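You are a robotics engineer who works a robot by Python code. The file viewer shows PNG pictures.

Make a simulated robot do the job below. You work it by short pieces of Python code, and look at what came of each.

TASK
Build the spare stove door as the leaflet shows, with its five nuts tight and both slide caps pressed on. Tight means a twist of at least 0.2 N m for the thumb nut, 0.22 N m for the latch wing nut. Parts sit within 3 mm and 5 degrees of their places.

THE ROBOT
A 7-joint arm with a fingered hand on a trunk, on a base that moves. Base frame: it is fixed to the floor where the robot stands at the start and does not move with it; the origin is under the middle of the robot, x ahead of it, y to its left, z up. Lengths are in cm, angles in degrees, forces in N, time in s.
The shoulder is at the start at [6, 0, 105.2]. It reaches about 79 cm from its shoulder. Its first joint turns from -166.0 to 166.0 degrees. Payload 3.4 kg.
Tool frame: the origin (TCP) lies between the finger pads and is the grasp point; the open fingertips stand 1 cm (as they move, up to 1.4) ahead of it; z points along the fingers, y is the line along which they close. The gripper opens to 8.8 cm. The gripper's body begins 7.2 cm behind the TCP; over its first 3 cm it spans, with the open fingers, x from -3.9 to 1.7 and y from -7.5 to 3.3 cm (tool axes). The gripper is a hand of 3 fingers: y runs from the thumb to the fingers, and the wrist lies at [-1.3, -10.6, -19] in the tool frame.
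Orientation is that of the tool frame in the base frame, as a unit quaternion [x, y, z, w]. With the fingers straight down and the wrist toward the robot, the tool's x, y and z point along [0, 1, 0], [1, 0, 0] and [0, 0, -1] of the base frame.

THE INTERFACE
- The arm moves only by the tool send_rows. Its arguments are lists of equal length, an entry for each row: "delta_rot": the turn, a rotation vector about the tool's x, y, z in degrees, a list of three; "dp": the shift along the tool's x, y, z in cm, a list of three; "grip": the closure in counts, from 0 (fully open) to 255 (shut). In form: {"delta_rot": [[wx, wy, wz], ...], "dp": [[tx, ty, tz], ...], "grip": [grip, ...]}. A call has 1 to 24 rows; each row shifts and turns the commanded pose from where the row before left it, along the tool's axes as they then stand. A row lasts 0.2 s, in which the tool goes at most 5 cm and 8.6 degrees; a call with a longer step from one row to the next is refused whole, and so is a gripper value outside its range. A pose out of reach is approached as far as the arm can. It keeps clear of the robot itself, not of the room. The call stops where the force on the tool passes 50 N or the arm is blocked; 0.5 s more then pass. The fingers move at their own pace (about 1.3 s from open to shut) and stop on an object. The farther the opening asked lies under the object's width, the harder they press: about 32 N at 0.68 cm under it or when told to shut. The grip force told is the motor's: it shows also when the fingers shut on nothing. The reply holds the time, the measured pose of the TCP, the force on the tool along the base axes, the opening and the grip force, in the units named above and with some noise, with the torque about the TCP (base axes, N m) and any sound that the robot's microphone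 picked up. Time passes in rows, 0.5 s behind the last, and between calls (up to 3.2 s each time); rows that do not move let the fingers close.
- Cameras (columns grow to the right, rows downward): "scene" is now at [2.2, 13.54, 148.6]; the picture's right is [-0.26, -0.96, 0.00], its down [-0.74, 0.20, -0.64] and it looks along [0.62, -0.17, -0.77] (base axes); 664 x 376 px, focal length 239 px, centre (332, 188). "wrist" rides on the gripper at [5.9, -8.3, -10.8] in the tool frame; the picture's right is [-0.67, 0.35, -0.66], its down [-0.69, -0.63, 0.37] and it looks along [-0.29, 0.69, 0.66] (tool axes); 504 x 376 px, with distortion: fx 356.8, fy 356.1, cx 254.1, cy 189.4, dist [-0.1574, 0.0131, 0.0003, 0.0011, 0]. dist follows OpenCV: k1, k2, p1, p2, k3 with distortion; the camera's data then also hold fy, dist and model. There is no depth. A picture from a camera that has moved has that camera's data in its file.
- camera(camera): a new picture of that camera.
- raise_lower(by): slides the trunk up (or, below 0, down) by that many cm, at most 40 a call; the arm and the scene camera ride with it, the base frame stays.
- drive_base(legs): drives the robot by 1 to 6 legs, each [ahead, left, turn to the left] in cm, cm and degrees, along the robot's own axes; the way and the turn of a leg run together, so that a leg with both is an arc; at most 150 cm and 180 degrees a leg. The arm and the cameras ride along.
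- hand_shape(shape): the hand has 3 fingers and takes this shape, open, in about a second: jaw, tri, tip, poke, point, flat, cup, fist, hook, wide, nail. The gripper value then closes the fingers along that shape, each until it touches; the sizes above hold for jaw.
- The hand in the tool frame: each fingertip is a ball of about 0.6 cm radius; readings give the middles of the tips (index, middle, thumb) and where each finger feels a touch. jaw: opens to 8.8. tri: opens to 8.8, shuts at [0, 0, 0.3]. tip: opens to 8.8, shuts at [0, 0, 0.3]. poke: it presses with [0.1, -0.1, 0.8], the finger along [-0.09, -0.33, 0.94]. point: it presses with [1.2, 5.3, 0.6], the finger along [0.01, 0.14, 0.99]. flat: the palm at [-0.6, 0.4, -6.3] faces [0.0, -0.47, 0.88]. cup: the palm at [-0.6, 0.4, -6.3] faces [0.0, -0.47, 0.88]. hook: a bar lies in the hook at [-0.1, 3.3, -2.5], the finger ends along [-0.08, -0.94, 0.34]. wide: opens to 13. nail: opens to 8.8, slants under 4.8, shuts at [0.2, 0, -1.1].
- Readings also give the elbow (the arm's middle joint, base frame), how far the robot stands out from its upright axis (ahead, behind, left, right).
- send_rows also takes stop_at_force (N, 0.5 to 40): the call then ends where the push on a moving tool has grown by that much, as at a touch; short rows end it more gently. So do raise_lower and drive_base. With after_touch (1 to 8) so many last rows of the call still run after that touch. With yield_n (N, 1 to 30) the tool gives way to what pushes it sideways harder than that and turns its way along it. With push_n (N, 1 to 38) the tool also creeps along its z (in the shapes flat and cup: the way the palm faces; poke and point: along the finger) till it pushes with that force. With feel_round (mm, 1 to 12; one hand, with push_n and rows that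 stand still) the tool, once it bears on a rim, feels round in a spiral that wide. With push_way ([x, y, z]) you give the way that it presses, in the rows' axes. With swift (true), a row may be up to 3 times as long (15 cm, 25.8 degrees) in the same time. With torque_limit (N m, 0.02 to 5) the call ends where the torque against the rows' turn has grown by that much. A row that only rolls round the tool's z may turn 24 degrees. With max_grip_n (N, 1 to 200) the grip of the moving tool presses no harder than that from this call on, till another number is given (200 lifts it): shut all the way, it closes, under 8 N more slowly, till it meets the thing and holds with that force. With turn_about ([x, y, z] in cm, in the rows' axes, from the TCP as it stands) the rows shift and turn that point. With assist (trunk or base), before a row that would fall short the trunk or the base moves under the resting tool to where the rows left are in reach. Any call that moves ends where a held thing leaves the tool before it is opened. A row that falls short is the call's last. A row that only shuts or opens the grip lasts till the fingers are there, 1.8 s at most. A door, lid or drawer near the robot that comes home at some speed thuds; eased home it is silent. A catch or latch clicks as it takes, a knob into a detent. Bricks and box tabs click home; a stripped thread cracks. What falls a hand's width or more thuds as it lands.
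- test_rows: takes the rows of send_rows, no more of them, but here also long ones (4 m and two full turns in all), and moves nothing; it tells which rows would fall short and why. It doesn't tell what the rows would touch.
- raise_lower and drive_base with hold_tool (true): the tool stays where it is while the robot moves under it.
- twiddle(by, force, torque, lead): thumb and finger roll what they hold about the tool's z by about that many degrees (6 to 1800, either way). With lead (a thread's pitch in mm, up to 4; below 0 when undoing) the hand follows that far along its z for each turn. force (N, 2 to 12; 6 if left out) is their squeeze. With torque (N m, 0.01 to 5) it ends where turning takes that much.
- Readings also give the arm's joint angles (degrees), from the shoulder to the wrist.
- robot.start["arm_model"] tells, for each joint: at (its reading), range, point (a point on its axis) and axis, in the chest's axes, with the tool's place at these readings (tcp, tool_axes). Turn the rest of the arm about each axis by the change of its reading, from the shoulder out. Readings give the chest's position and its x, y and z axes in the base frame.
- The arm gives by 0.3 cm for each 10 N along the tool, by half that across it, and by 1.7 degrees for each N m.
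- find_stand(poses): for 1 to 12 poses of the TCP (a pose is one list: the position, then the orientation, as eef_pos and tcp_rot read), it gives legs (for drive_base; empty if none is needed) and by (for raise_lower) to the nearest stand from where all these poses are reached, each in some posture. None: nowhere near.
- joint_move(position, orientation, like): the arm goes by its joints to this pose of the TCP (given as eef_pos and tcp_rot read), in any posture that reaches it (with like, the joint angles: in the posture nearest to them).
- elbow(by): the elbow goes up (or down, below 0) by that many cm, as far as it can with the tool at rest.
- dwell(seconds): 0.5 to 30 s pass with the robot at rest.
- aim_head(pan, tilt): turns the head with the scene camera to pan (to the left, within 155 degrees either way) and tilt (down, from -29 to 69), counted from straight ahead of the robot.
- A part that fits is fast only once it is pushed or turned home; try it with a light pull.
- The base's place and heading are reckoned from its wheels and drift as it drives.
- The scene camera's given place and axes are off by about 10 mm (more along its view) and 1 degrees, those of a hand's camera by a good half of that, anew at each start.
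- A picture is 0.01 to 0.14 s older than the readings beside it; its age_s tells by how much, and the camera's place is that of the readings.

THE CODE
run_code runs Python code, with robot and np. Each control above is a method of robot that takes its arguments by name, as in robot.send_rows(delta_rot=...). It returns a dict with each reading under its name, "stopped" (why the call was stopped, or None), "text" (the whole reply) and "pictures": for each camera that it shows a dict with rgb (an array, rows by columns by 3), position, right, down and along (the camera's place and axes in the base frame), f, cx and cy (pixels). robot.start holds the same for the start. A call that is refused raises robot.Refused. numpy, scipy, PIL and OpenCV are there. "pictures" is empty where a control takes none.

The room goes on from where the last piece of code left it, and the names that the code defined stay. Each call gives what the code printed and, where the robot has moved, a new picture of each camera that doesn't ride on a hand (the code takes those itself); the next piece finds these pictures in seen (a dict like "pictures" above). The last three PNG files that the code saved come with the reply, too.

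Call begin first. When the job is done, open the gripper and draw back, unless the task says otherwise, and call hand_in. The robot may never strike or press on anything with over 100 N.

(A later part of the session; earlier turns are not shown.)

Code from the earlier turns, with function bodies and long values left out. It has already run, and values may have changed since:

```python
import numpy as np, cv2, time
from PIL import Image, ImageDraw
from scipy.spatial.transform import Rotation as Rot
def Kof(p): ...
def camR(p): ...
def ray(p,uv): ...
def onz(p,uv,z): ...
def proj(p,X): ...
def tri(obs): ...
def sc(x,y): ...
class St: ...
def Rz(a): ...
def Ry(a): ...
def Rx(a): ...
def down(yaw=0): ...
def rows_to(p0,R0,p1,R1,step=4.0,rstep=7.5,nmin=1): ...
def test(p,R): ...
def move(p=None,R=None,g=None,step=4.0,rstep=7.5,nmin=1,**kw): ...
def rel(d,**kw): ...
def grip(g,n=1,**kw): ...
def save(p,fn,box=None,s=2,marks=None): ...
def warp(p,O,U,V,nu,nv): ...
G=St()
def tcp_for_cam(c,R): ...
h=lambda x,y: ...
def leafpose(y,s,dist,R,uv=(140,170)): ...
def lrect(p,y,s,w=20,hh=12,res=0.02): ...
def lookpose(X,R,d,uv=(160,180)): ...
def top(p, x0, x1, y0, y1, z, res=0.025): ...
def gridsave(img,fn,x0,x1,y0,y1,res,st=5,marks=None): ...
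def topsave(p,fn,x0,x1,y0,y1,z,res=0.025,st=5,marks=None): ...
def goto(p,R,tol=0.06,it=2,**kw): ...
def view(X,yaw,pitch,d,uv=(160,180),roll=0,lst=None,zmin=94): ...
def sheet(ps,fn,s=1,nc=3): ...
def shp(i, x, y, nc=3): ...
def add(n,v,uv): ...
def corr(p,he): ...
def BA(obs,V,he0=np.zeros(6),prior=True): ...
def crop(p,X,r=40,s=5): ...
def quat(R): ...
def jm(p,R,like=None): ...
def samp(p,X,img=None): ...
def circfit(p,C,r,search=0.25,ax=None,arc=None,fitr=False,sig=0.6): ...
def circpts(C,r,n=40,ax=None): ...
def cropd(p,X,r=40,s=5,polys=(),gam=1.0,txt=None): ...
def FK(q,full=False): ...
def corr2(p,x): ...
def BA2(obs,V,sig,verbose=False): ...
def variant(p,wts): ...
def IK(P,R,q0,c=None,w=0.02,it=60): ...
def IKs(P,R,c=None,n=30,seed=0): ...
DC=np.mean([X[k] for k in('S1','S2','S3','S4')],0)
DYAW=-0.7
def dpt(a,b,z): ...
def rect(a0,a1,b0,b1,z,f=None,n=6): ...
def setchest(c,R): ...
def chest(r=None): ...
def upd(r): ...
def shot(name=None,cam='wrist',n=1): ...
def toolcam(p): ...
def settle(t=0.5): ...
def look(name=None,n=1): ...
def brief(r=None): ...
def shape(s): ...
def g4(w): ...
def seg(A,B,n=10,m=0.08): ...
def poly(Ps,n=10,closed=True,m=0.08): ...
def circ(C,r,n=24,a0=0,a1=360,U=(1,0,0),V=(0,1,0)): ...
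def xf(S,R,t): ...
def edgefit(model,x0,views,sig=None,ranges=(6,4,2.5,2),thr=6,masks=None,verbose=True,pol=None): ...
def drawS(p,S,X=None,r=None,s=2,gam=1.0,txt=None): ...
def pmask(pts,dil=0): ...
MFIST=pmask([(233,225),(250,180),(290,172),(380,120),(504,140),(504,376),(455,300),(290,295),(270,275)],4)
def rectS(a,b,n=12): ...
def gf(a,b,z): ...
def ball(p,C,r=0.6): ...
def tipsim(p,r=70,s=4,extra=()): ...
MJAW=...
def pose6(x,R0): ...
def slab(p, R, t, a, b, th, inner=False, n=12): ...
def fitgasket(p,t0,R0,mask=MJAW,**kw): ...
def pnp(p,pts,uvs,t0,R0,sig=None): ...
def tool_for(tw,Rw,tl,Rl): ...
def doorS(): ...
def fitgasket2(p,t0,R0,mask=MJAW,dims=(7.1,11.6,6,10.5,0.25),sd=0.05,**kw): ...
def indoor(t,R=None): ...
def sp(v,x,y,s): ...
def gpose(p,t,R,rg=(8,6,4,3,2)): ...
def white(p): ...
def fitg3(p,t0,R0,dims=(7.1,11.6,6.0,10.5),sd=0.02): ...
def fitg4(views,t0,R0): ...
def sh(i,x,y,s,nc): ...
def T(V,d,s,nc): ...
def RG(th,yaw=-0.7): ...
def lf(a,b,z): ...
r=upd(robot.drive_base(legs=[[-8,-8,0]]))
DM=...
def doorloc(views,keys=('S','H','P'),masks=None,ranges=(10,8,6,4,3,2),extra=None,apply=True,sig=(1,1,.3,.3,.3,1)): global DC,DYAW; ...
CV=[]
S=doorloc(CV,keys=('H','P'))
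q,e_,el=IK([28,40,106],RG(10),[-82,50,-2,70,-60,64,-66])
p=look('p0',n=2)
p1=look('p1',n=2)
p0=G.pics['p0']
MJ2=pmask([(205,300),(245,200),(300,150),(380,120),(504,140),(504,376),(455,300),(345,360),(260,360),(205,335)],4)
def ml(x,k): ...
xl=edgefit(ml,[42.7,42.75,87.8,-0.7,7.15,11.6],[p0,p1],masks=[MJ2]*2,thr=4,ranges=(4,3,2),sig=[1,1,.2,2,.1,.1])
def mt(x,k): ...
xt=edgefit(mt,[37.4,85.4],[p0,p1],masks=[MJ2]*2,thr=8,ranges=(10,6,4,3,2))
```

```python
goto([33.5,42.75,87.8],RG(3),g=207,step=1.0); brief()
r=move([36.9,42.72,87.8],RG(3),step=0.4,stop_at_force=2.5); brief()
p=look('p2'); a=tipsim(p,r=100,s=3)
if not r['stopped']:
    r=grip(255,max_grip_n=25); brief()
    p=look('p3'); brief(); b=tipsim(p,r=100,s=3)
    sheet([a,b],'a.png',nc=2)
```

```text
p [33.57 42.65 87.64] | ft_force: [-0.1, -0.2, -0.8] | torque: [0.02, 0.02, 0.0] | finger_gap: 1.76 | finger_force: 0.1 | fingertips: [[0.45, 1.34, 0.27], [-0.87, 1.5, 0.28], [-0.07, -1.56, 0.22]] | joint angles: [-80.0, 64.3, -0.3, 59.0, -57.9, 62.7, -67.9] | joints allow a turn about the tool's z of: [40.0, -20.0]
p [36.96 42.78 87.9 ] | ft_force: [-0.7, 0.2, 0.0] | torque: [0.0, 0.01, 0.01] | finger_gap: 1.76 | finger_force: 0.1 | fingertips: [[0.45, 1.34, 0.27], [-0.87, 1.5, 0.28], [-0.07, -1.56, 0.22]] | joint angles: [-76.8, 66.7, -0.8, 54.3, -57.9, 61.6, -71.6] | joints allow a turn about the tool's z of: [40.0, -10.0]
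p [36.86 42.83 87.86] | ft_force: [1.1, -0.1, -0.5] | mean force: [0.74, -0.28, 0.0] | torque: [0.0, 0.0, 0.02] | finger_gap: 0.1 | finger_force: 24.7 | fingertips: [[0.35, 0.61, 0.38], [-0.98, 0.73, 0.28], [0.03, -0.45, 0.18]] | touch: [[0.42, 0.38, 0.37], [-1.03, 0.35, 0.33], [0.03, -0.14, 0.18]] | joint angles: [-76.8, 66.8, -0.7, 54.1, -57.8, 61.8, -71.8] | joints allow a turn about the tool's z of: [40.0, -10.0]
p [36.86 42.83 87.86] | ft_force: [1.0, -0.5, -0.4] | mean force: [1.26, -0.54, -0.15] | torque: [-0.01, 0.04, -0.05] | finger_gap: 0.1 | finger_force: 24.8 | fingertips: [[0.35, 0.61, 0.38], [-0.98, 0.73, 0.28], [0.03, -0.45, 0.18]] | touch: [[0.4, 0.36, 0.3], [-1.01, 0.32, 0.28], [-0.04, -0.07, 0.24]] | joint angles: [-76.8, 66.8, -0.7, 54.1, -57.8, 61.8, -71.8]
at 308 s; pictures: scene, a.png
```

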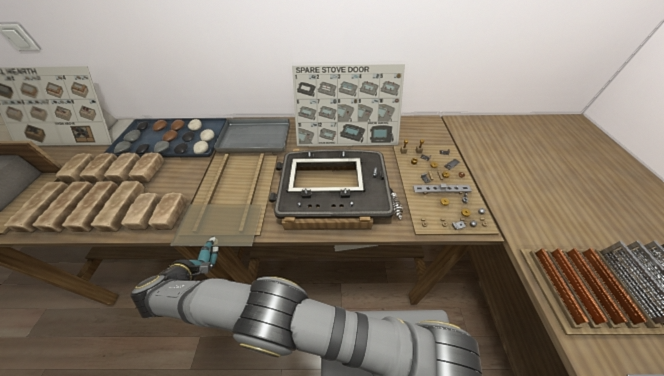

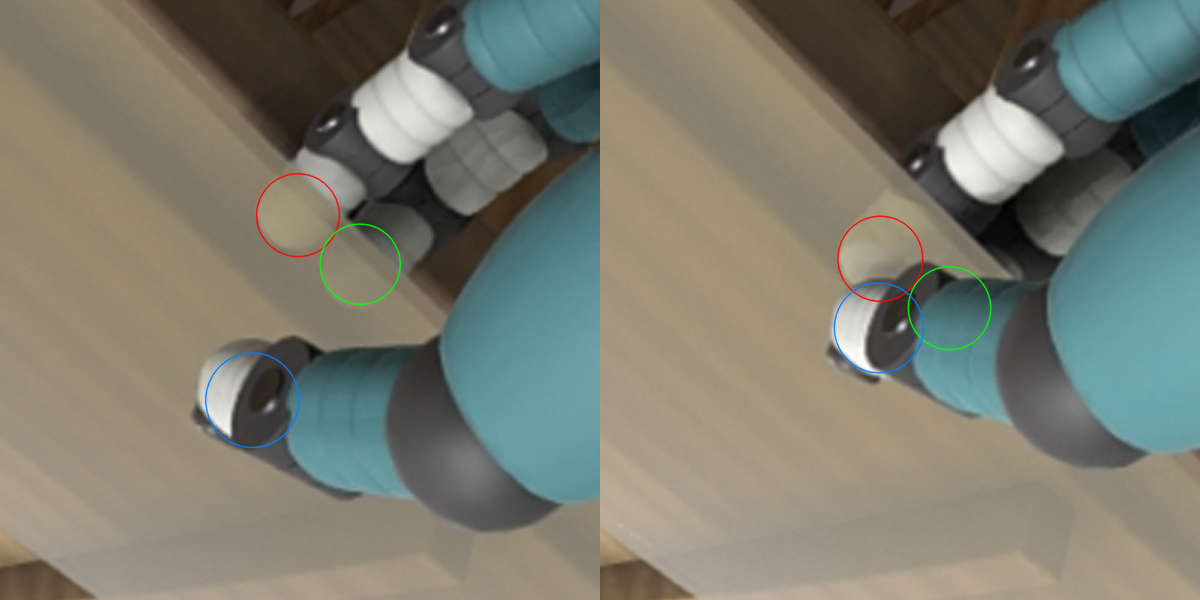

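```python
grip(255,max_grip_n=32)
ims=[]
for i in range(3):
    r=rel([0.2,0,1.0],step=0.25); p=look('p4%d'%i); brief(); ims.append(p)
sheet([G.pics['p3']]+ims,'a.png',nc=2,s=1.6)
```

```text
p [37.02 42.79 88.85] | ft_force: [-0.1, -0.1, -2.4] | mean force: [-0.6, 0.22, -2.38] | torque: [-0.03, 0.07, 0.02] | finger_gap: 0.07 | finger_force: 31.8 | fingertips: [[0.51, 0.62, 0.27], [-0.86, 0.71, 0.27], [0.03, -0.45, 0.18]] | touch: [[0.58, 0.3, 0.33], [-0.95, 0.31, 0.27], [-0.04, -0.1, 0.11]] | joint angles: [-76.6, 65.3, -0.6, 54.9, -57.6, 62.0, -72.6]
p [37.21 42.76 89.77] | ft_force: [-0.8, 0.6, -2.9] | mean force: [-0.55, 0.1, -2.78] | torque: [-0.03, 0.12, 0.02] | finger_gap: 0.07 | finger_force: 31.8 | fingertips: [[0.51, 0.62, 0.27], [-0.9, 0.57, 0.3], [0.03, -0.45, 0.18]] | touch: [[0.48, 0.31, 0.29], [-0.94, 0.32, 0.31], [0.06, -0.04, 0.11]] | joint angles: [-76.3, 64.2, -0.5, 55.2, -57.4, 62.3, -73.5]
p [37.49 42.72 90.8 ] | ft_force: [0.4, -0.4, -2.8] | mean force: [0.12, 0.17, -2.98] | torque: [-0.01, 0.14, 0.0] | finger_gap: 0.07 | finger_force: 32.1 | fingertips: [[0.51, 0.62, 0.27], [-0.9, 0.57, 0.3], [0.03, -0.45, 0.18]] | touch: [[0.49, 0.29, 0.27], [-0.87, 0.37, 0.44], [0.01, -0.18, 0.13]] | joint angles: [-75.9, 62.9, -0.3, 55.4, -57.1, 62.7, -74.6]
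at 315 s; pictures: scene, a.png
```

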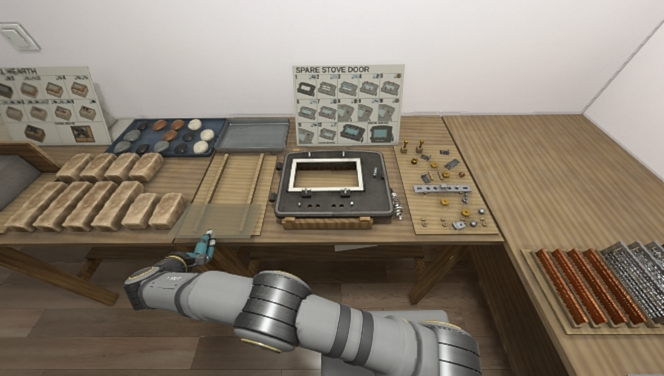

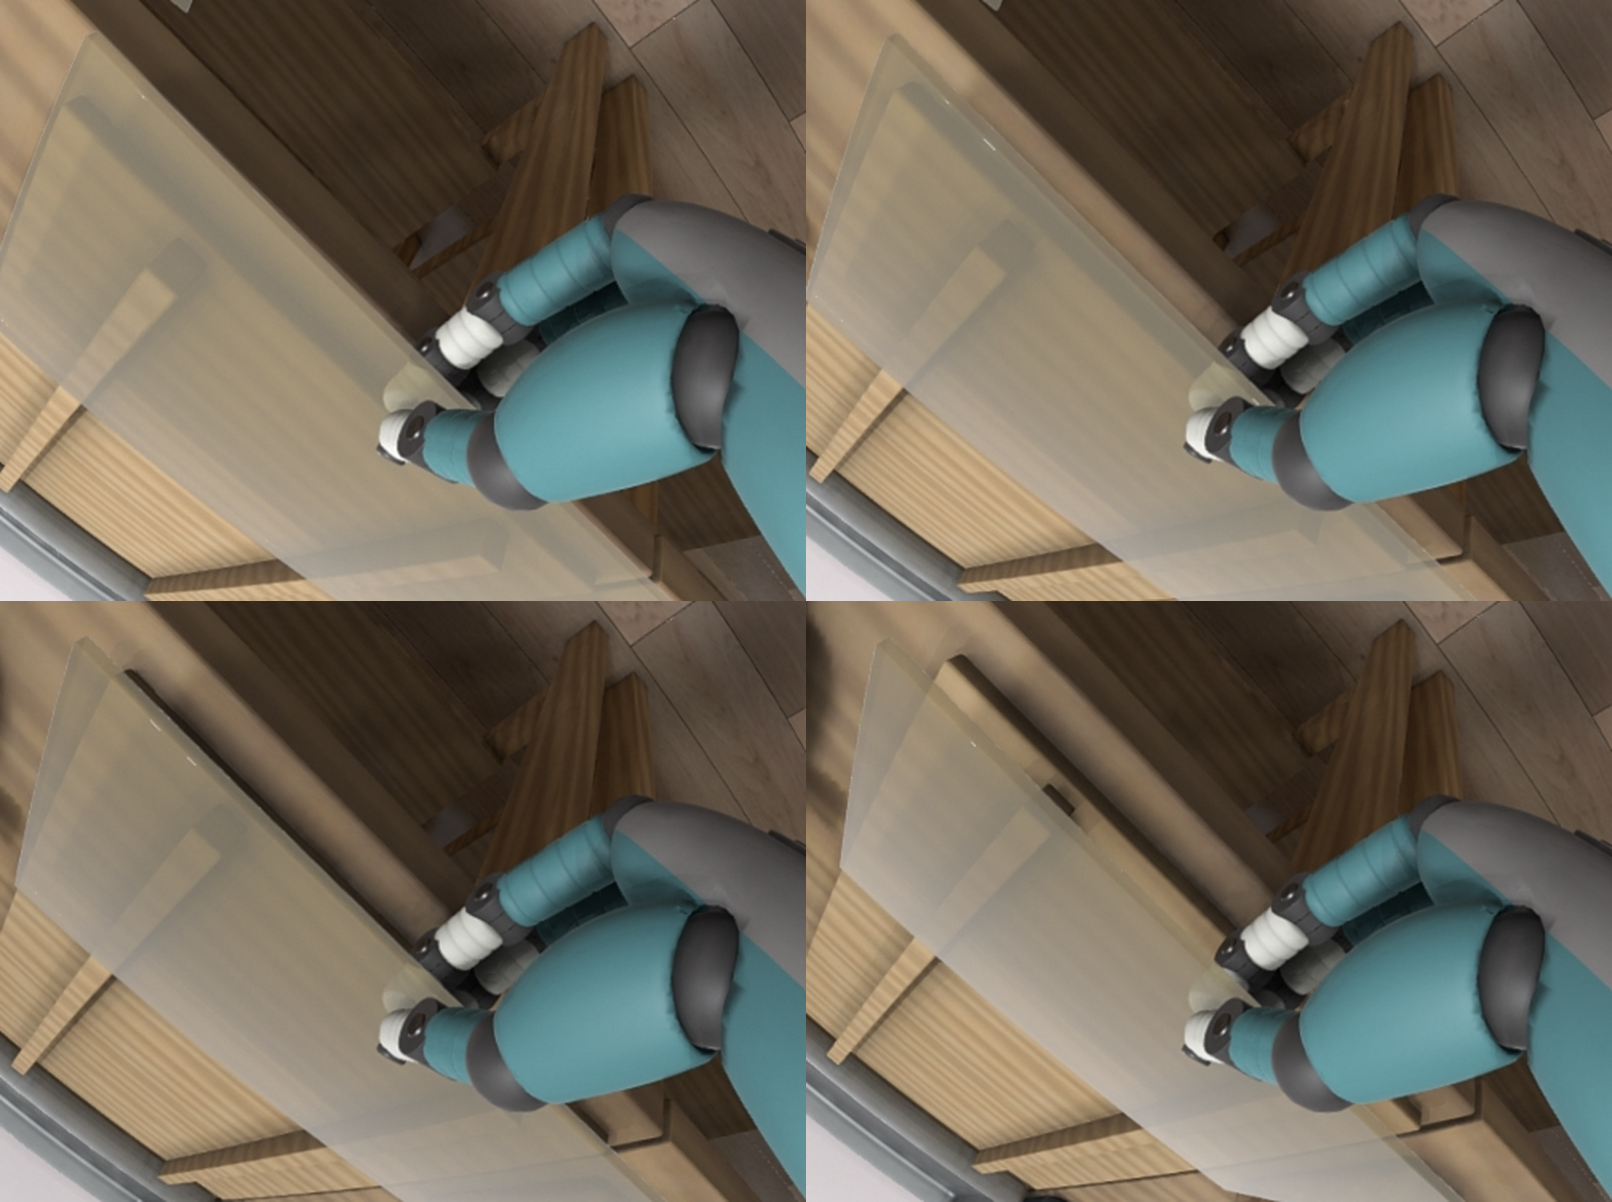

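```python
def fitglass(p,t0,R0,mask=MJAW,ranges=(10,8,6,4,3,2),sig=(.3,.3,.3,5,5,5),thr=4,**kw):
    piv=t0+R0@[-5.5,0,0]
    def m(x,k):
        R=pose6(x,R0); return slab(p,R,piv+x[:3]+R@[5.5,0,0],7.15,11.6,0.4,n=30)
    x=edgefit(m,np.zeros(6),[p],masks=[mask],thr=thr,ranges=ranges,sig=sig,**kw); R=pose6(x,R0)
    return piv+x[:3]+R@[5.5,0,0],R,m(x,0)
r=rel([0.3,0,1.5],step=0.25); pa=look('p5'); brief()
settle(3); pb=shot('p6'); brief()
print(np.abs(pa['rgb'].astype(float)-pb['rgb']).mean())
R0=Rz(-0.7)@Ry(12); t0=G.p+G.R@[0,0.12,0.27]+R0@[5.5,0,0]
t,R,S=fitglass(pb,t0,R0,ranges=(20,14,10,8,6,4,3,2),sig=(.1,.2,.1,5,5,5)); print(t,Rot.from_matrix(R).as_rotvec(degrees=True))
t,R,S2=fitglass(pa,t,R,sig=(.1,.2,.1,5,5,5)); print(t,Rot.from_matrix(R).as_rotvec(degrees=True))
sheet([drawS(pa,S),drawS(pb,S)],'a.png',nc=2,s=0.85)
```

```text
p [37.76 42.8  92.33] | ft_force: [0.3, -0.5, -2.5] | mean force: [0.31, 0.2, -3.29] | torque: [0.01, 0.19, 0.02] | finger_gap: 0.07 | finger_force: 32.4 | fingertips: [[0.51, 0.62, 0.27], [-0.9, 0.57, 0.3], [0.14, -0.46, 0.19]] | touch: [[0.54, 0.27, 0.28], [-0.81, 0.3, 0.53], [0.03, -0.12, 0.11]] | joint angles: [-75.4, 61.5, 0.1, 54.9, -56.6, 63.6, -76.5]
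p [37.76 42.8  92.33] | ft_force: [0.3, -0.3, -3.2] | mean force: [0.06, 0.07, -3.29] | torque: [-0.03, 0.17, -0.01] | finger_gap: 0.07 | finger_force: 32.1 | fingertips: [[0.51, 0.62, 0.27], [-0.9, 0.57, 0.3], [0.05, -0.51, 0.22]] | touch: [[0.45, 0.34, 0.32], [-0.9, 0.3, 0.44], [-0.05, -0.09, 0.18]] | joint angles: [-75.4, 61.5, 0.1, 54.9, -56.6, 63.6, -76.5]
2.2489622030845435
fit [-0.04, 0.1, 0.02, 1.45, 3.82, -0.67] n 82 med 0.11 inl 81
[43.27 42.8  90.71] [ 1.56 15.82 -1.21]
fit [-0.03, 0.01, 0.01, 0.17, -0.29, -0.01] n 80 med 0.11 inl 79
[43.25 42.81 90.75] [ 1.73 15.54 -1.2 ]
at 320 s; pictures: scene, a.png
```

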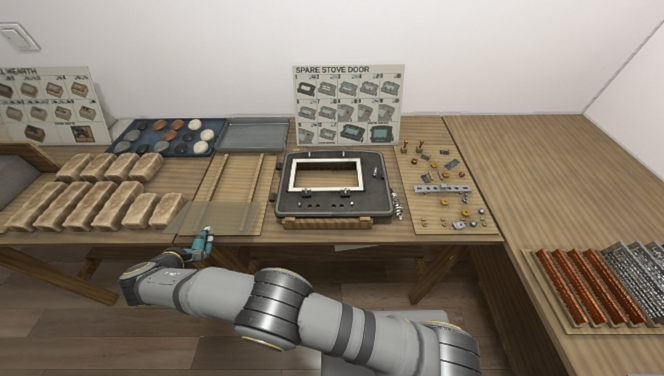

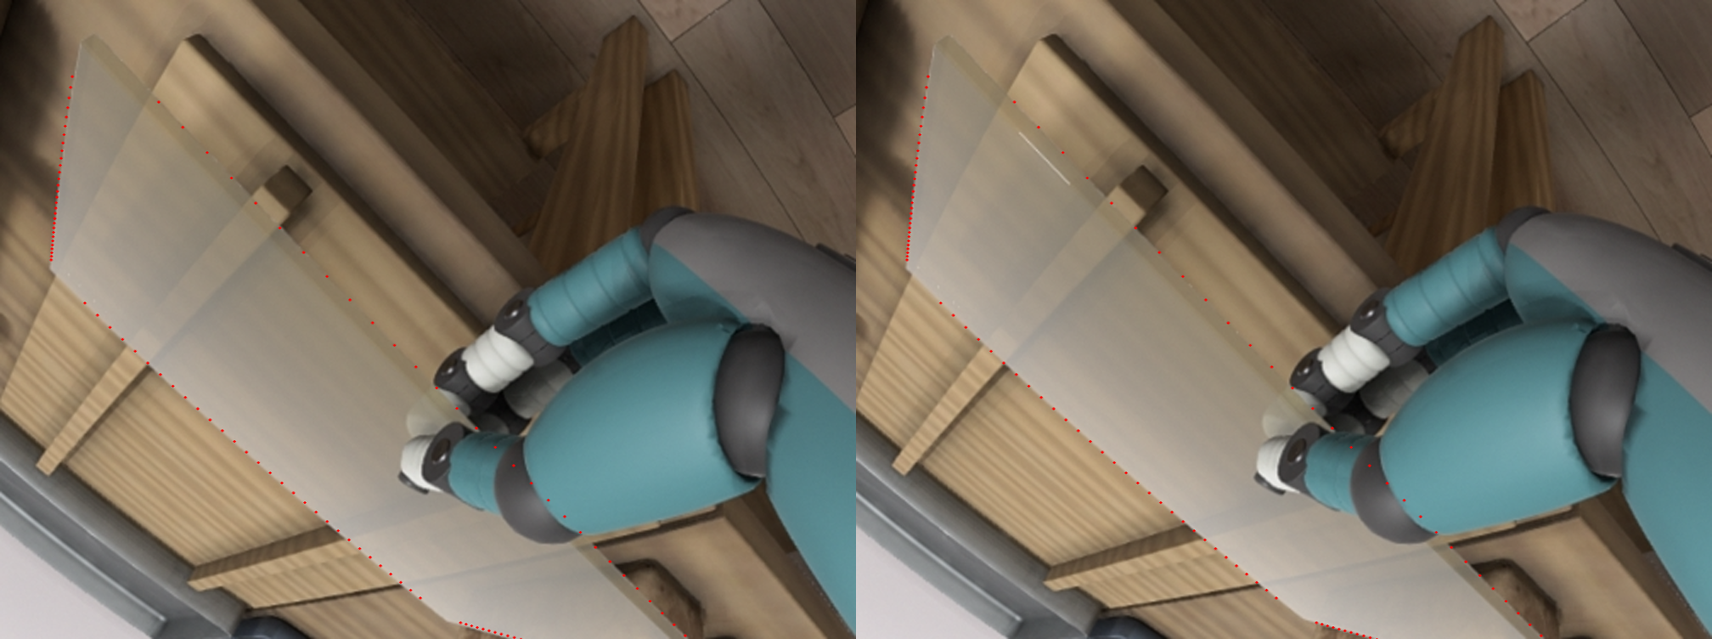

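```python
t,R,S=fitglass(pb,t,R,sig=(.1,.2,.1,5,5,5))
EB=np.array([7.15,0,-0.2])
def inhand(t,R): return G.R.T@(t-G.p),G.R.T@R
tl,Rl=inhand(t,R)
def glass_tool(E,pit,roll=0,yaw=0):
    Rw=Rz(DYAW+yaw)@Ry(pit)@Rx(roll); return tool_for(E-Rw@EB,Rw,tl,Rl)
def smooth(p,R,vmax=1.2,rmax=3.0,**kw):
    # eased straight move
    rv=Rot.from_matrix(G.R.T@R).as_rotvec(degrees=True); d=np.array(p,float)-G.p
    n=int(max(3,np.ceil(1.5*np.linalg.norm(d)/vmax),np.ceil(1.5*np.linalg.norm(rv)/rmax)))
    if n>24:
        p0,R0=G.p.copy(),G.R.copy(); k=int(np.ceil(n/24))
        for i in range(1,k+1):
            r=smooth(p0+d*i/k,R0@Rot.from_rotvec(rv*i/k,degrees=True).as_matrix(),vmax*1.08,rmax*1.08,**kw)
            if r['stopped']: break
        return r
    s=np.linspace(0,1,n+1); s=np.diff(3*s*s-2*s**3); Rc=G.R.copy(); dr=[];dp=[]
    for k in s:
        dp.append((Rc.T@d*k).tolist()); dr.append((rv*k).tolist()); Rc=Rc@Rot.from_rotvec(rv*k,degrees=True).as_matrix()
    r=upd(robot.send_rows(delta_rot=dr,dp=dp,grip=[G.g]*n,**kw))
    if r['stopped']: print('STOPPED',r['stopped'])
    return r
Pt,Rt=glass_tool(dpt(6.0,0,96.8),16); print(Pt,test(Pt,Rt)[:100])
smooth([41,42.8,Pt[2]+0.5],Rt); brief()
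smooth(Pt,Rt,vmax=2.2); p=look('p7'); brief()
def gl_report(t,R):
    cs=np.array([indoor(t+R@[a,b,-0.2]) for a,b in [(-7.15,11.6),(-7.15,-11.6),(7.15,11.6),(7.15,-11.6)]])
    print('glass',indoor(t,R),'corners',cs.round(2).tolist())
t,R,S=fitglass(p,G.p+G.R@tl,G.R@Rl,sig=(.1,.1,.1,5,5,5)); gl_report(t,R)
Sg=xf(np.r_[rectS(7.18,11.68,20),rectS(6,10.5,20)],Rz(DYAW),dpt(0,0,92.4))
Image.fromarray(drawS(p,np.r_[S,Sg],s=2.5)).save('a.png')
```

```text
fit [-0.01, 0.02, 0.02, -0.23, 0.35, -0.04] n 82 med 0.12 inl 80
[ 52.05  10.09 100.56] every row is in reach
fingertips at the last pose, as now bent (base frame): [[52.4, 9.7, 100.0], [5
p [ 41.02  42.89 100.97] | ft_force: [-0.3, 0.1, -4.0] | torque: [-0.02, 0.15, 0.01] | finger_gap: 0.07 | finger_force: 32.3 | fingertips: [[0.51, 0.62, 0.27], [-0.9, 0.57, 0.3], [0.05, -0.51, 0.22]] | touch: [[0.52, 0.26, 0.32], [-0.89, 0.24, 0.44], [0.08, -0.17, 0.05]] | joint angles: [-71.4, 57.6, 1.9, 45.8, -53.9, 69.4, -91.1] | joints allow a turn about the tool's z of: [50.0, -10.0]
p [ 52.08  10.03 100.64] | ft_force: [-0.9, 0.4, -3.7] | mean force: [0.18, -0.11, -3.27] | torque: [-0.01, 0.21, 0.02] | finger_gap: 0.07 | finger_force: 32.1 | fingertips: [[0.51, 0.62, 0.27], [-0.9, 0.57, 0.3], [0.05, -0.51, 0.22]] | touch: [[0.47, 0.26, 0.38], [-0.93, 0.32, 0.47], [0.04, -0.25, 0.05]] | joint angles: [-49.3, 11.3, -15.4, 120.6, -78.5, 24.9, -77.4]
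fit [-0.01, 0.01, 0.01, 0.31, 0.96, -0.12] n 80 med 0.08 inl 78
glass (array([-0.82, -0.05, 98.97]), array([ 0.27, 16.92, -0.  ])) corners [[-7.71, 11.55, 100.91], [-7.72, -11.65, 100.8], [5.97, 11.56, 96.75], [5.96, -11.64, 96.64]]
at 329 s; pictures: scene, a.png
```

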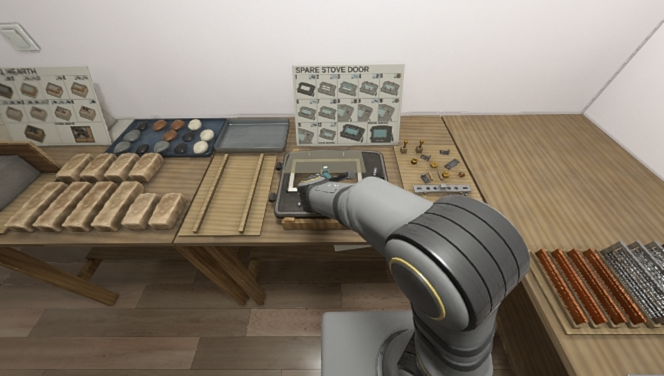

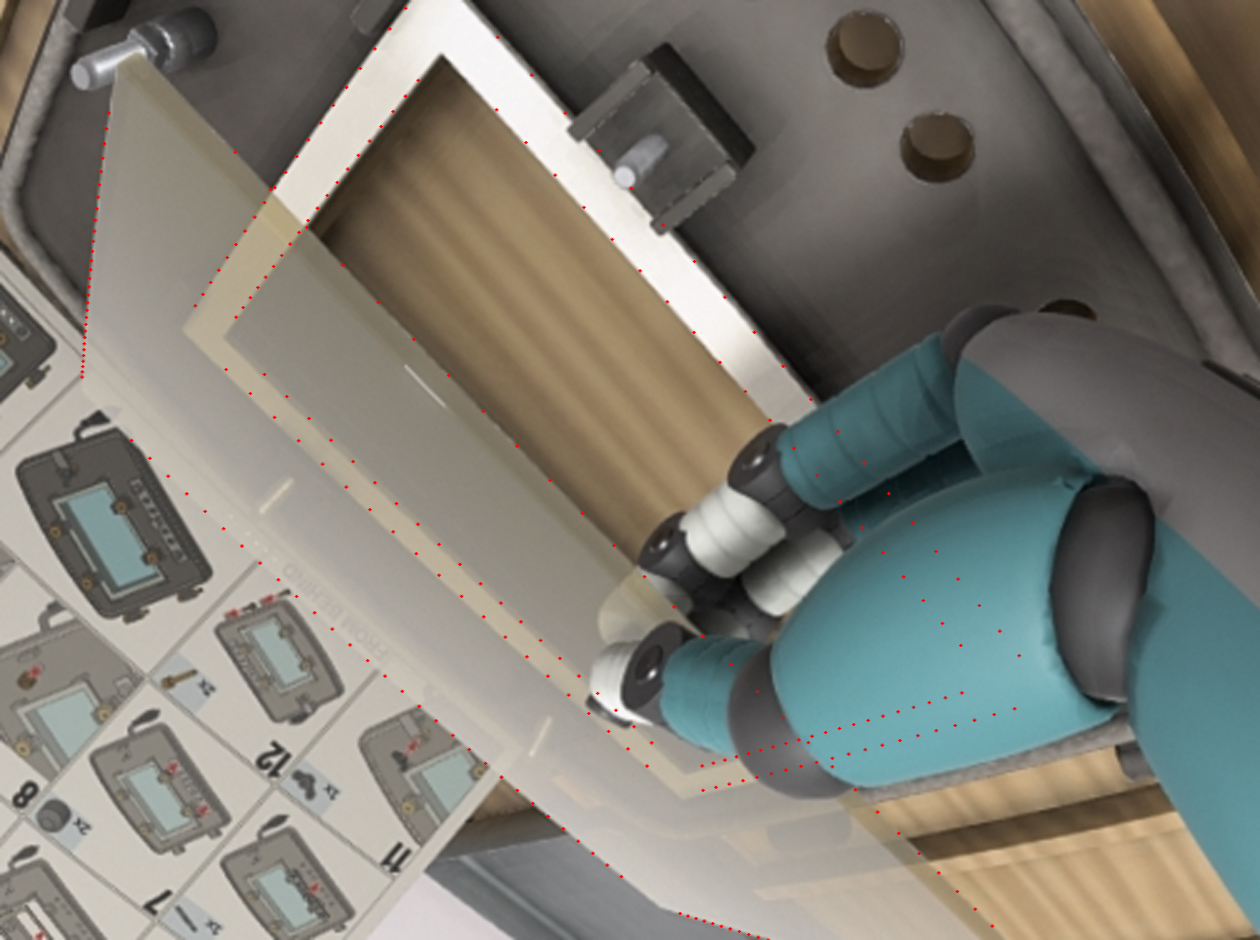

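```python
tl,Rl=inhand(t,R)
Pt,Rt=glass_tool(dpt(6.7,0,93.5),20); smooth(Pt,Rt,vmax=0.6); p=look('p8'); brief()
t,R,S=fitglass(p,G.p+G.R@tl,G.R@Rl,sig=(.1,.1,.1,5,5,5)); gl_report(t,R); tl,Rl=inhand(t,R)
Pt,Rt=glass_tool(dpt(6.75,0,92.3),20); r=move(Pt,Rt,step=0.12,rstep=0.5,stop_at_force=1.5); p=look('p9'); brief()
t,R,S=fitglass(p,G.p+G.R@tl,G.R@Rl,sig=(.1,.1,.1,5,5,5)); gl_report(t,R)
Image.fromarray(drawS(p,np.r_[S],s=2.5)).save('a.png')
```

```text
p [53.21 10.13 98.24] | ft_force: [0.0, -0.2, -2.8] | mean force: [-0.19, 0.14, -3.04] | torque: [0.05, 0.2, 0.02] | finger_gap: 0.07 | finger_force: 32.0 | fingertips: [[0.51, 0.62, 0.27], [-0.9, 0.57, 0.3], [0.05, -0.51, 0.22]] | touch: [[0.5, 0.28, 0.3], [-0.86, 0.33, 0.52], [-0.01, -0.23, 0.07]] | joint angles: [-47.1, 16.1, -14.8, 117.5, -74.2, 22.4, -81.2]
fit [-0.01, 0.03, -0.01, -0.04, -0.11, 0.02] n 83 med 0.07 inl 82
glass (array([ 0.2 ,  0.1 , 96.29]), array([-0.09, 19.78, -0.  ])) corners [[-6.6, 11.7, 98.5], [-6.59, -11.5, 98.54], [6.86, 11.69, 93.67], [6.87, -11.51, 93.7]]
p [52.93 10.11 96.88] | ft_force: [0.0, 0.1, -3.2] | mean force: [-0.61, 0.04, -2.46] | torque: [0.0, 0.15, 0.0] | finger_gap: 0.03 | finger_force: 31.7 | fingertips: [[0.51, 0.62, 0.27], [-0.95, 0.61, 0.19], [0.0, -0.55, 0.2]] | touch: [[0.47, 0.31, 0.31], [-1.19, 0.32, 0.51], [-0.03, -0.2, 0.05]] | joint angles: [-48.0, 17.6, -15.7, 118.5, -78.8, 21.4, -75.8]
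fit [0.01, -0.01, 0.01, 0.12, -1.39, 0.16] n 79 med 0.06 inl 79
glass (array([-0.03,  0.09, 95.05]), array([-0.09, 18.56,  0.29])) corners [[-6.93, 11.65, 97.13], [-6.81, -11.55, 97.15], [6.63, 11.72, 92.58], [6.75, -11.48, 92.6]]
at 335 s; pictures: scene, a.png
```

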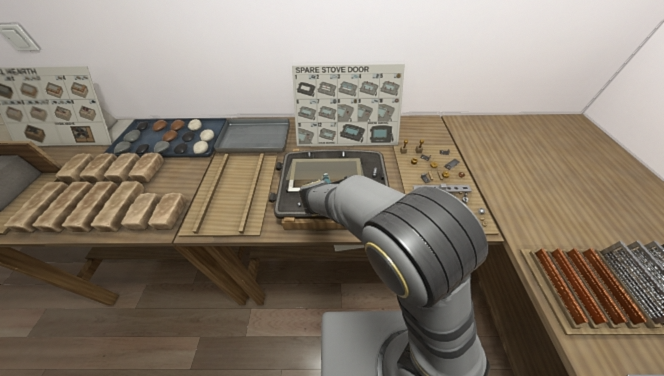

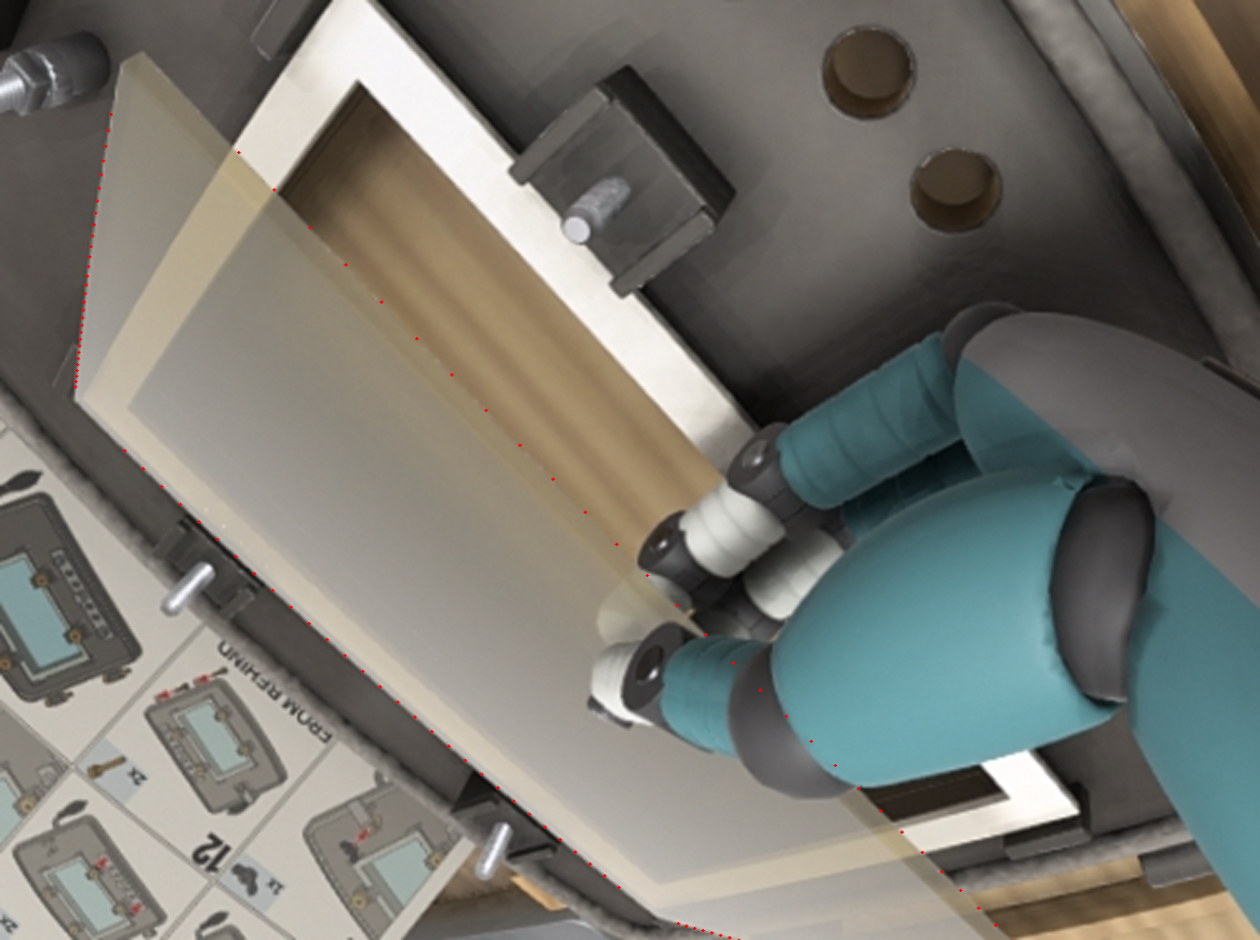

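```python
ud=Rz(DYAW)@np.array([1.,0,0]); vd=Rz(DYAW)@np.array([0,1.,0])
r=move(G.p+ud*0.5-vd*0.06,G.R,step=0.1,stop_at_force=3); settle(); brief()
p=shot('pa'); t,R,S=fitglass(p,t+ud*0.4,R,sig=(.2,.1,.1,5,5,5)); gl_report(t,R)
piv=G.p+G.R@[0,0.1,0.28]
Rn=RG(18,DYAW); r=move(piv-Rn@[0,0.1,0.28],Rn,step=0.2,rstep=1.5,stop_at_force=5); settle(); brief()
p=shot('pb'); t,R,S=fitglass(p,t,R,sig=(.2,.1,.1,5,5,5)); gl_report(t,R)
Image.fromarray(drawS(p,np.r_[S],s=2.5)).save('a.png')
```

```text
STOPPED: stopped in row 6: the force on the tool changed by as much as was asked; the commanded pose now lies on the row's line, as far along as the tool got
p [53.34  9.93 96.88] | ft_force: [-1.2, -0.6, -2.2] | mean force: [-0.94, 0.55, -2.9] | torque: [-0.02, 0.19, 0.0] | finger_gap: 0.01 | finger_force: 32.1 | fingertips: [[0.55, 0.45, 0.13], [-1.05, 0.53, 0.17], [0.0, -0.55, 0.2]] | touch: [[0.58, 0.26, 0.22], [-1.26, 0.22, 0.65], [-0.02, -0.19, 0.15]] | joint angles: [-47.2, 18.0, -15.5, 117.7, -77.4, 21.0, -77.5]
fit [0.01, -0.17, 0.04, 0.03, 0.29, -0.13] n 78 med 0.1 inl 74
glass (array([ 0.37, -0.09, 95.07]), array([-0.04, 18.85,  0.16])) corners [[-6.49, 11.49, 97.19], [-6.42, -11.71, 97.19], [7.04, 11.53, 92.57], [7.11, -11.67, 92.57]]
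p [53.36 10.03 96.99] | ft_force: [-1.3, 0.9, -0.8] | mean force: [-1.55, 0.59, -1.75] | torque: [0.05, -0.05, -0.02] | finger_gap: 0.06 | finger_force: 31.7 | fingertips: [[0.48, 0.49, 0.33], [-0.86, 0.57, 0.18], [-0.04, -0.38, 0.24]] | touch: [[0.52, 0.36, 0.33], [-0.91, 0.29, 0.18], [-0.03, -0.1, 0.21]] | joint angles: [-31.3, 17.5, -1.0, 110.0, -40.0, 27.1, -117.2]
fit [-0.02, -0.0, -0.01, 0.01, -0.14, -0.02] n 62 med 0.09 inl 62
glass (array([ 0.36, -0.09, 95.07]), array([-0.03, 18.7 ,  0.15])) corners [[-6.51, 11.49, 97.17], [-6.45, -11.71, 97.17], [7.04, 11.52, 92.59], [7.1, -11.68, 92.59]]
at 340 s; pictures: scene, a.png
```

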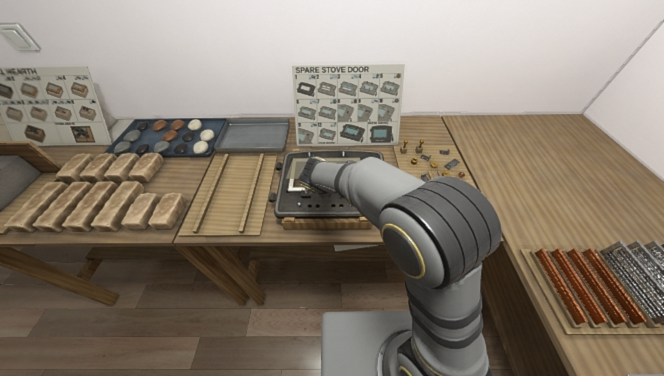

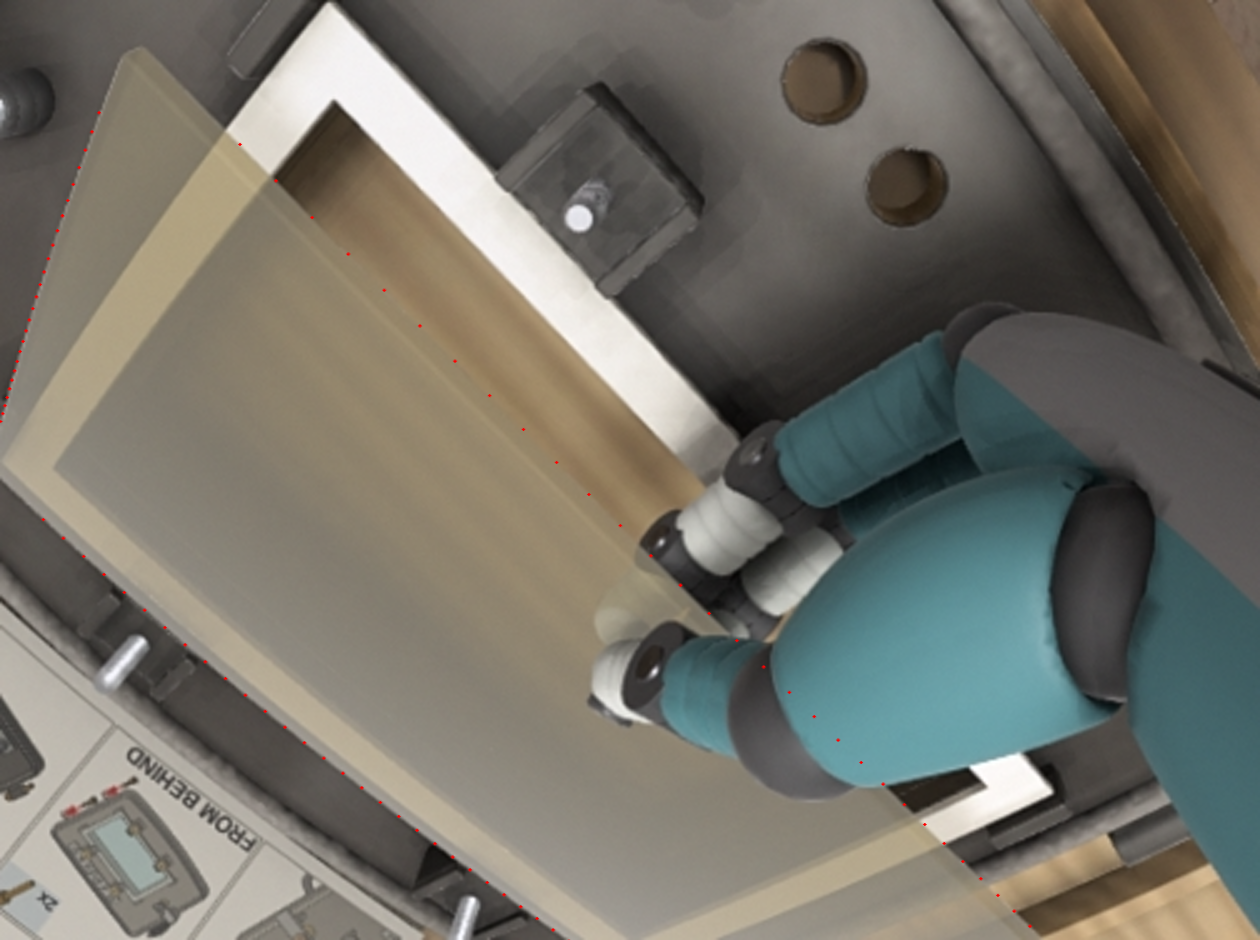

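```python
for g in (228,205,180): grip(g)
settle(); brief()
def fc(): f=np.array(G.r['fingertips'][:2]).mean(0); return f
def Cnow(): return indoor(G.p+G.R@fc())
print(Cnow())
p=shot('pc'); a=p
def Cpt(phi,s): 
    f=np.radians(phi); return dpt(7.08-s*np.cos(f)-0.55*np.sin(f),0,92.5+s*np.sin(f)-0.55*np.cos(f))
FO=np.array([-0.2,1.87,0.3])
b0=indoor(G.p+G.R@FO)[1]; print(b0)
for phi,s,th in [(12,12.7,30),(9.5,12.85,42)]:
    Rn=RG(th,DYAW); r=move(Cpt(phi,s)+vd*b0-Rn@FO,Rn,step=0.25,rstep=1.5,stop_at_force=5); settle(); brief(); print(Cnow())
    if r['stopped']: break
p=shot('pd')
R0=Rz(DYAW)@Ry(9.5); t,R,S=fitglass(p,dpt(7.08,0,92.5)-R0@EB,R0,sig=(.2,.1,.2,3,3,3),mask=MJ2); gl_report(t,R)
sheet([drawS(a,None),drawS(p,S)],'a.png',nc=2,s=0.85)
```

```text
p [53.4 10.1 96.9] | ft_force: [-0.6, -0.3, -1.8] | mean force: [-0.81, 0.2, -1.56] | torque: [0.0, 0.01, 0.0] | finger_gap: 2.82 | finger_force: 0.1 | fingertips: [[0.51, 1.99, 0.4], [-0.87, 1.99, 0.37], [0.04, -1.99, 0.14]] | touch: [[0.59, 1.53, 0.27], [-0.81, 1.55, 0.29], -] | joint angles: [-30.5, 17.6, -0.4, 109.7, -38.6, 27.0, -118.6]
[-5.2   0.09 94.91]
0.10693343707183692
p [53.62 10.03 96.36] | ft_force: [-0.6, -0.4, -1.5] | mean force: [-0.21, 0.29, -1.95] | torque: [-0.04, -0.03, -0.01] | finger_gap: 2.98 | finger_force: 0.1 | fingertips: [[0.5, 2.04, 0.31], [-0.88, 2.09, 0.22], [0.04, -1.99, 0.14]] | touch: [[0.49, 1.62, 0.09], [-0.94, 1.66, 0.12], -] | joint angles: [-21.8, 22.0, 7.2, 99.4, -22.1, 40.1, -136.4]
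[-5.51  0.02 94.44]
p [53.62 10.09 95.76] | ft_force: [0.0, -0.2, -1.9] | mean force: [0.09, -0.12, -1.72] | torque: [0.02, -0.05, -0.03] | finger_gap: 2.81 | finger_force: 0.1 | fingertips: [[0.5, 2.04, 0.31], [-0.88, 1.87, 0.41], [0.04, -1.99, 0.14]] | touch: [[0.55, 2.27, -1.14], [-0.91, 1.52, 0.1], -] | joint angles: [-16.6, 29.0, 11.3, 86.5, -12.6, 55.8, -146.7]
[-5.76  0.08 94.08]
fit [-0.1, -0.02, 0.02, -0.01, -0.53, -0.15] n 31 med 0.12 inl 31
glass (array([-0.03, -0.03, 93.95]), array([ 0.01,  8.97, -0.15])) corners [[-7.1, 11.58, 94.86], [-7.16, -11.62, 94.86], [7.03, 11.55, 92.63], [6.97, -11.65, 92.63]]
at 350 s; pictures: scene, a.png
```

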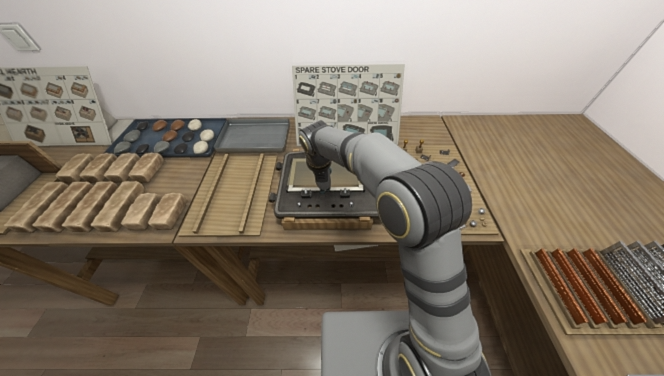

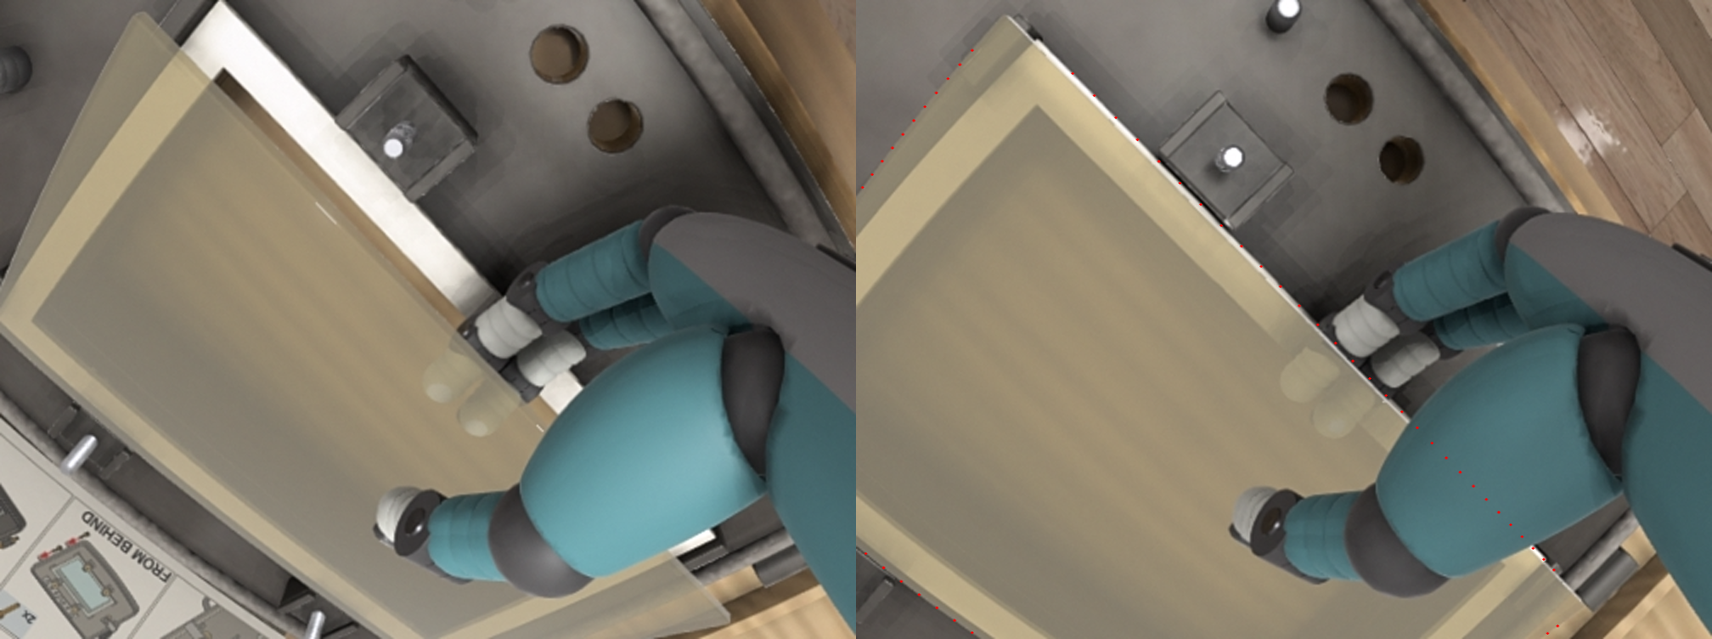

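```python
FO=np.array([-0.2,1.95,0.33])
def cmove(a,z,th,step=0.2,F=5):
    Rn=RG(th,DYAW); r=move(dpt(a,b0,z)-Rn@FO,Rn,step=step,rstep=1.5,stop_at_force=F); settle(); print(Cnow(),G.r['mean force'],G.r.get('touch'),G.q); return r
def gl_look(phi):
    global t,R,S,p
    p=shot(); R0=Rz(DYAW)@Ry(phi); E=t+R@EB; E[2]=92.5
    t,R,S=fitglass(p,E-R0@EB,R0,sig=(.5,.1,.15,1,1,2),mask=MJ2); gl_report(t,R); return drawS(p,S)
r=cmove(-5.95,93.3,48); a=gl_look(6)
r=cmove(-6.5,93.25,54); b=gl_look(5.5)
sheet([a,b],'a.png',nc=2,s=0.85)
```

```text
[-6.    0.23 93.33] [-0.34, -0.78, -0.82] [[0.63, 2.2, -1.11], [-1.0, 3.37, 0.06], None] [ -15.4   33.4   12.3   80.6  -10.1   62.2 -149.2]
fit [0.04, 0.03, 0.06, 0.41, -0.05, -0.13] n 24 med 0.11 inl 22
glass (array([-0.05, -0.02, 93.52]), array([ 0.42,  5.95, -0.11])) corners [[-7.15, 11.59, 94.14], [-7.2, -11.61, 93.98], [7.07, 11.57, 92.66], [7.02, -11.63, 92.5]]
[-6.49  0.17 93.28] [-0.04, -0.26, -1.32] [[0.58, 2.09, -0.7], None, None] [ -14.5   37.4   13.2   74.    -8.1   70.3 -151.2]
fit [-0.12, 0.02, -0.01, 0.13, 0.02, -0.12] n 20 med 0.09 inl 20
glass (array([-0.18, -0.03, 93.38]), array([ 0.13,  5.52, -0.11])) corners [[-7.29, 11.59, 93.89], [-7.34, -11.61, 93.84], [6.94, 11.56, 92.52], [6.89, -11.64, 92.46]]
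at 355 s; pictures: scene, a.png
```

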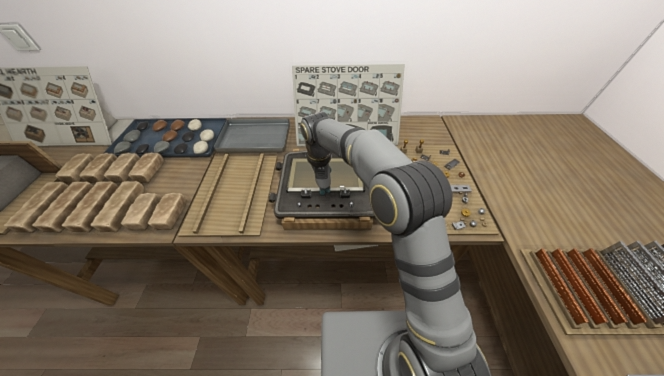

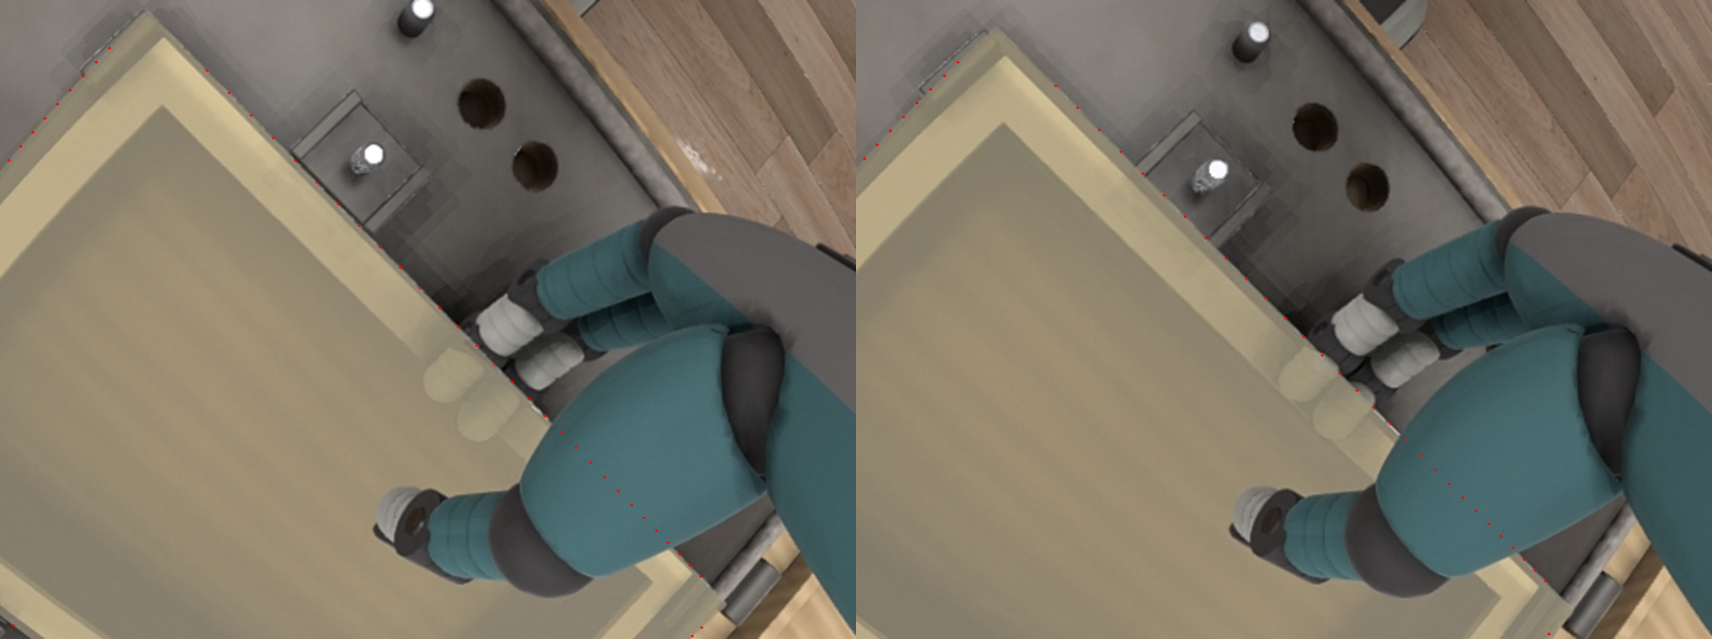

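```python
r=cmove(-7.1,93.15,58); a=gl_look(5)
r=cmove(-7.6,93.0,60); b=gl_look(4.3)
sheet([a,b],'a.png',nc=2,s=0.85)
```

```text
[-7.16  0.13 93.15] [0.63, -0.37, 1.85] [[0.59, 1.9, 0.69], None, None] [ -13.8   40.    13.8   70.1   -6.5   75.5 -152.4]
fit [-0.03, 0.06, -0.03, 0.26, 0.03, -0.25] n 19 med 0.12 inl 19
glass (array([-0.22,  0.  , 93.3 ]), array([ 0.27,  5.04, -0.23])) corners [[-7.31, 11.63, 93.78], [-7.41, -11.57, 93.67], [6.93, 11.58, 92.52], [6.83, -11.62, 92.42]]
[-7.4   0.13 93.1 ] [1.7, -0.35, 4.84] [[0.69, 1.95, 0.8], None, None] [ -13.7   40.8   14.    68.7   -6.2   77.5 -152.5]
fit [0.01, 0.05, -0.03, 0.28, -0.02, -0.17] n 19 med 0.07 inl 19
glass (array([-0.22,  0.01, 93.22]), array([ 0.29,  4.29, -0.16])) corners [[-7.33, 11.63, 93.61], [-7.4, -11.57, 93.49], [6.93, 11.6, 92.54], [6.86, -11.6, 92.43]]
at 358 s; pictures: scene, a.png
```

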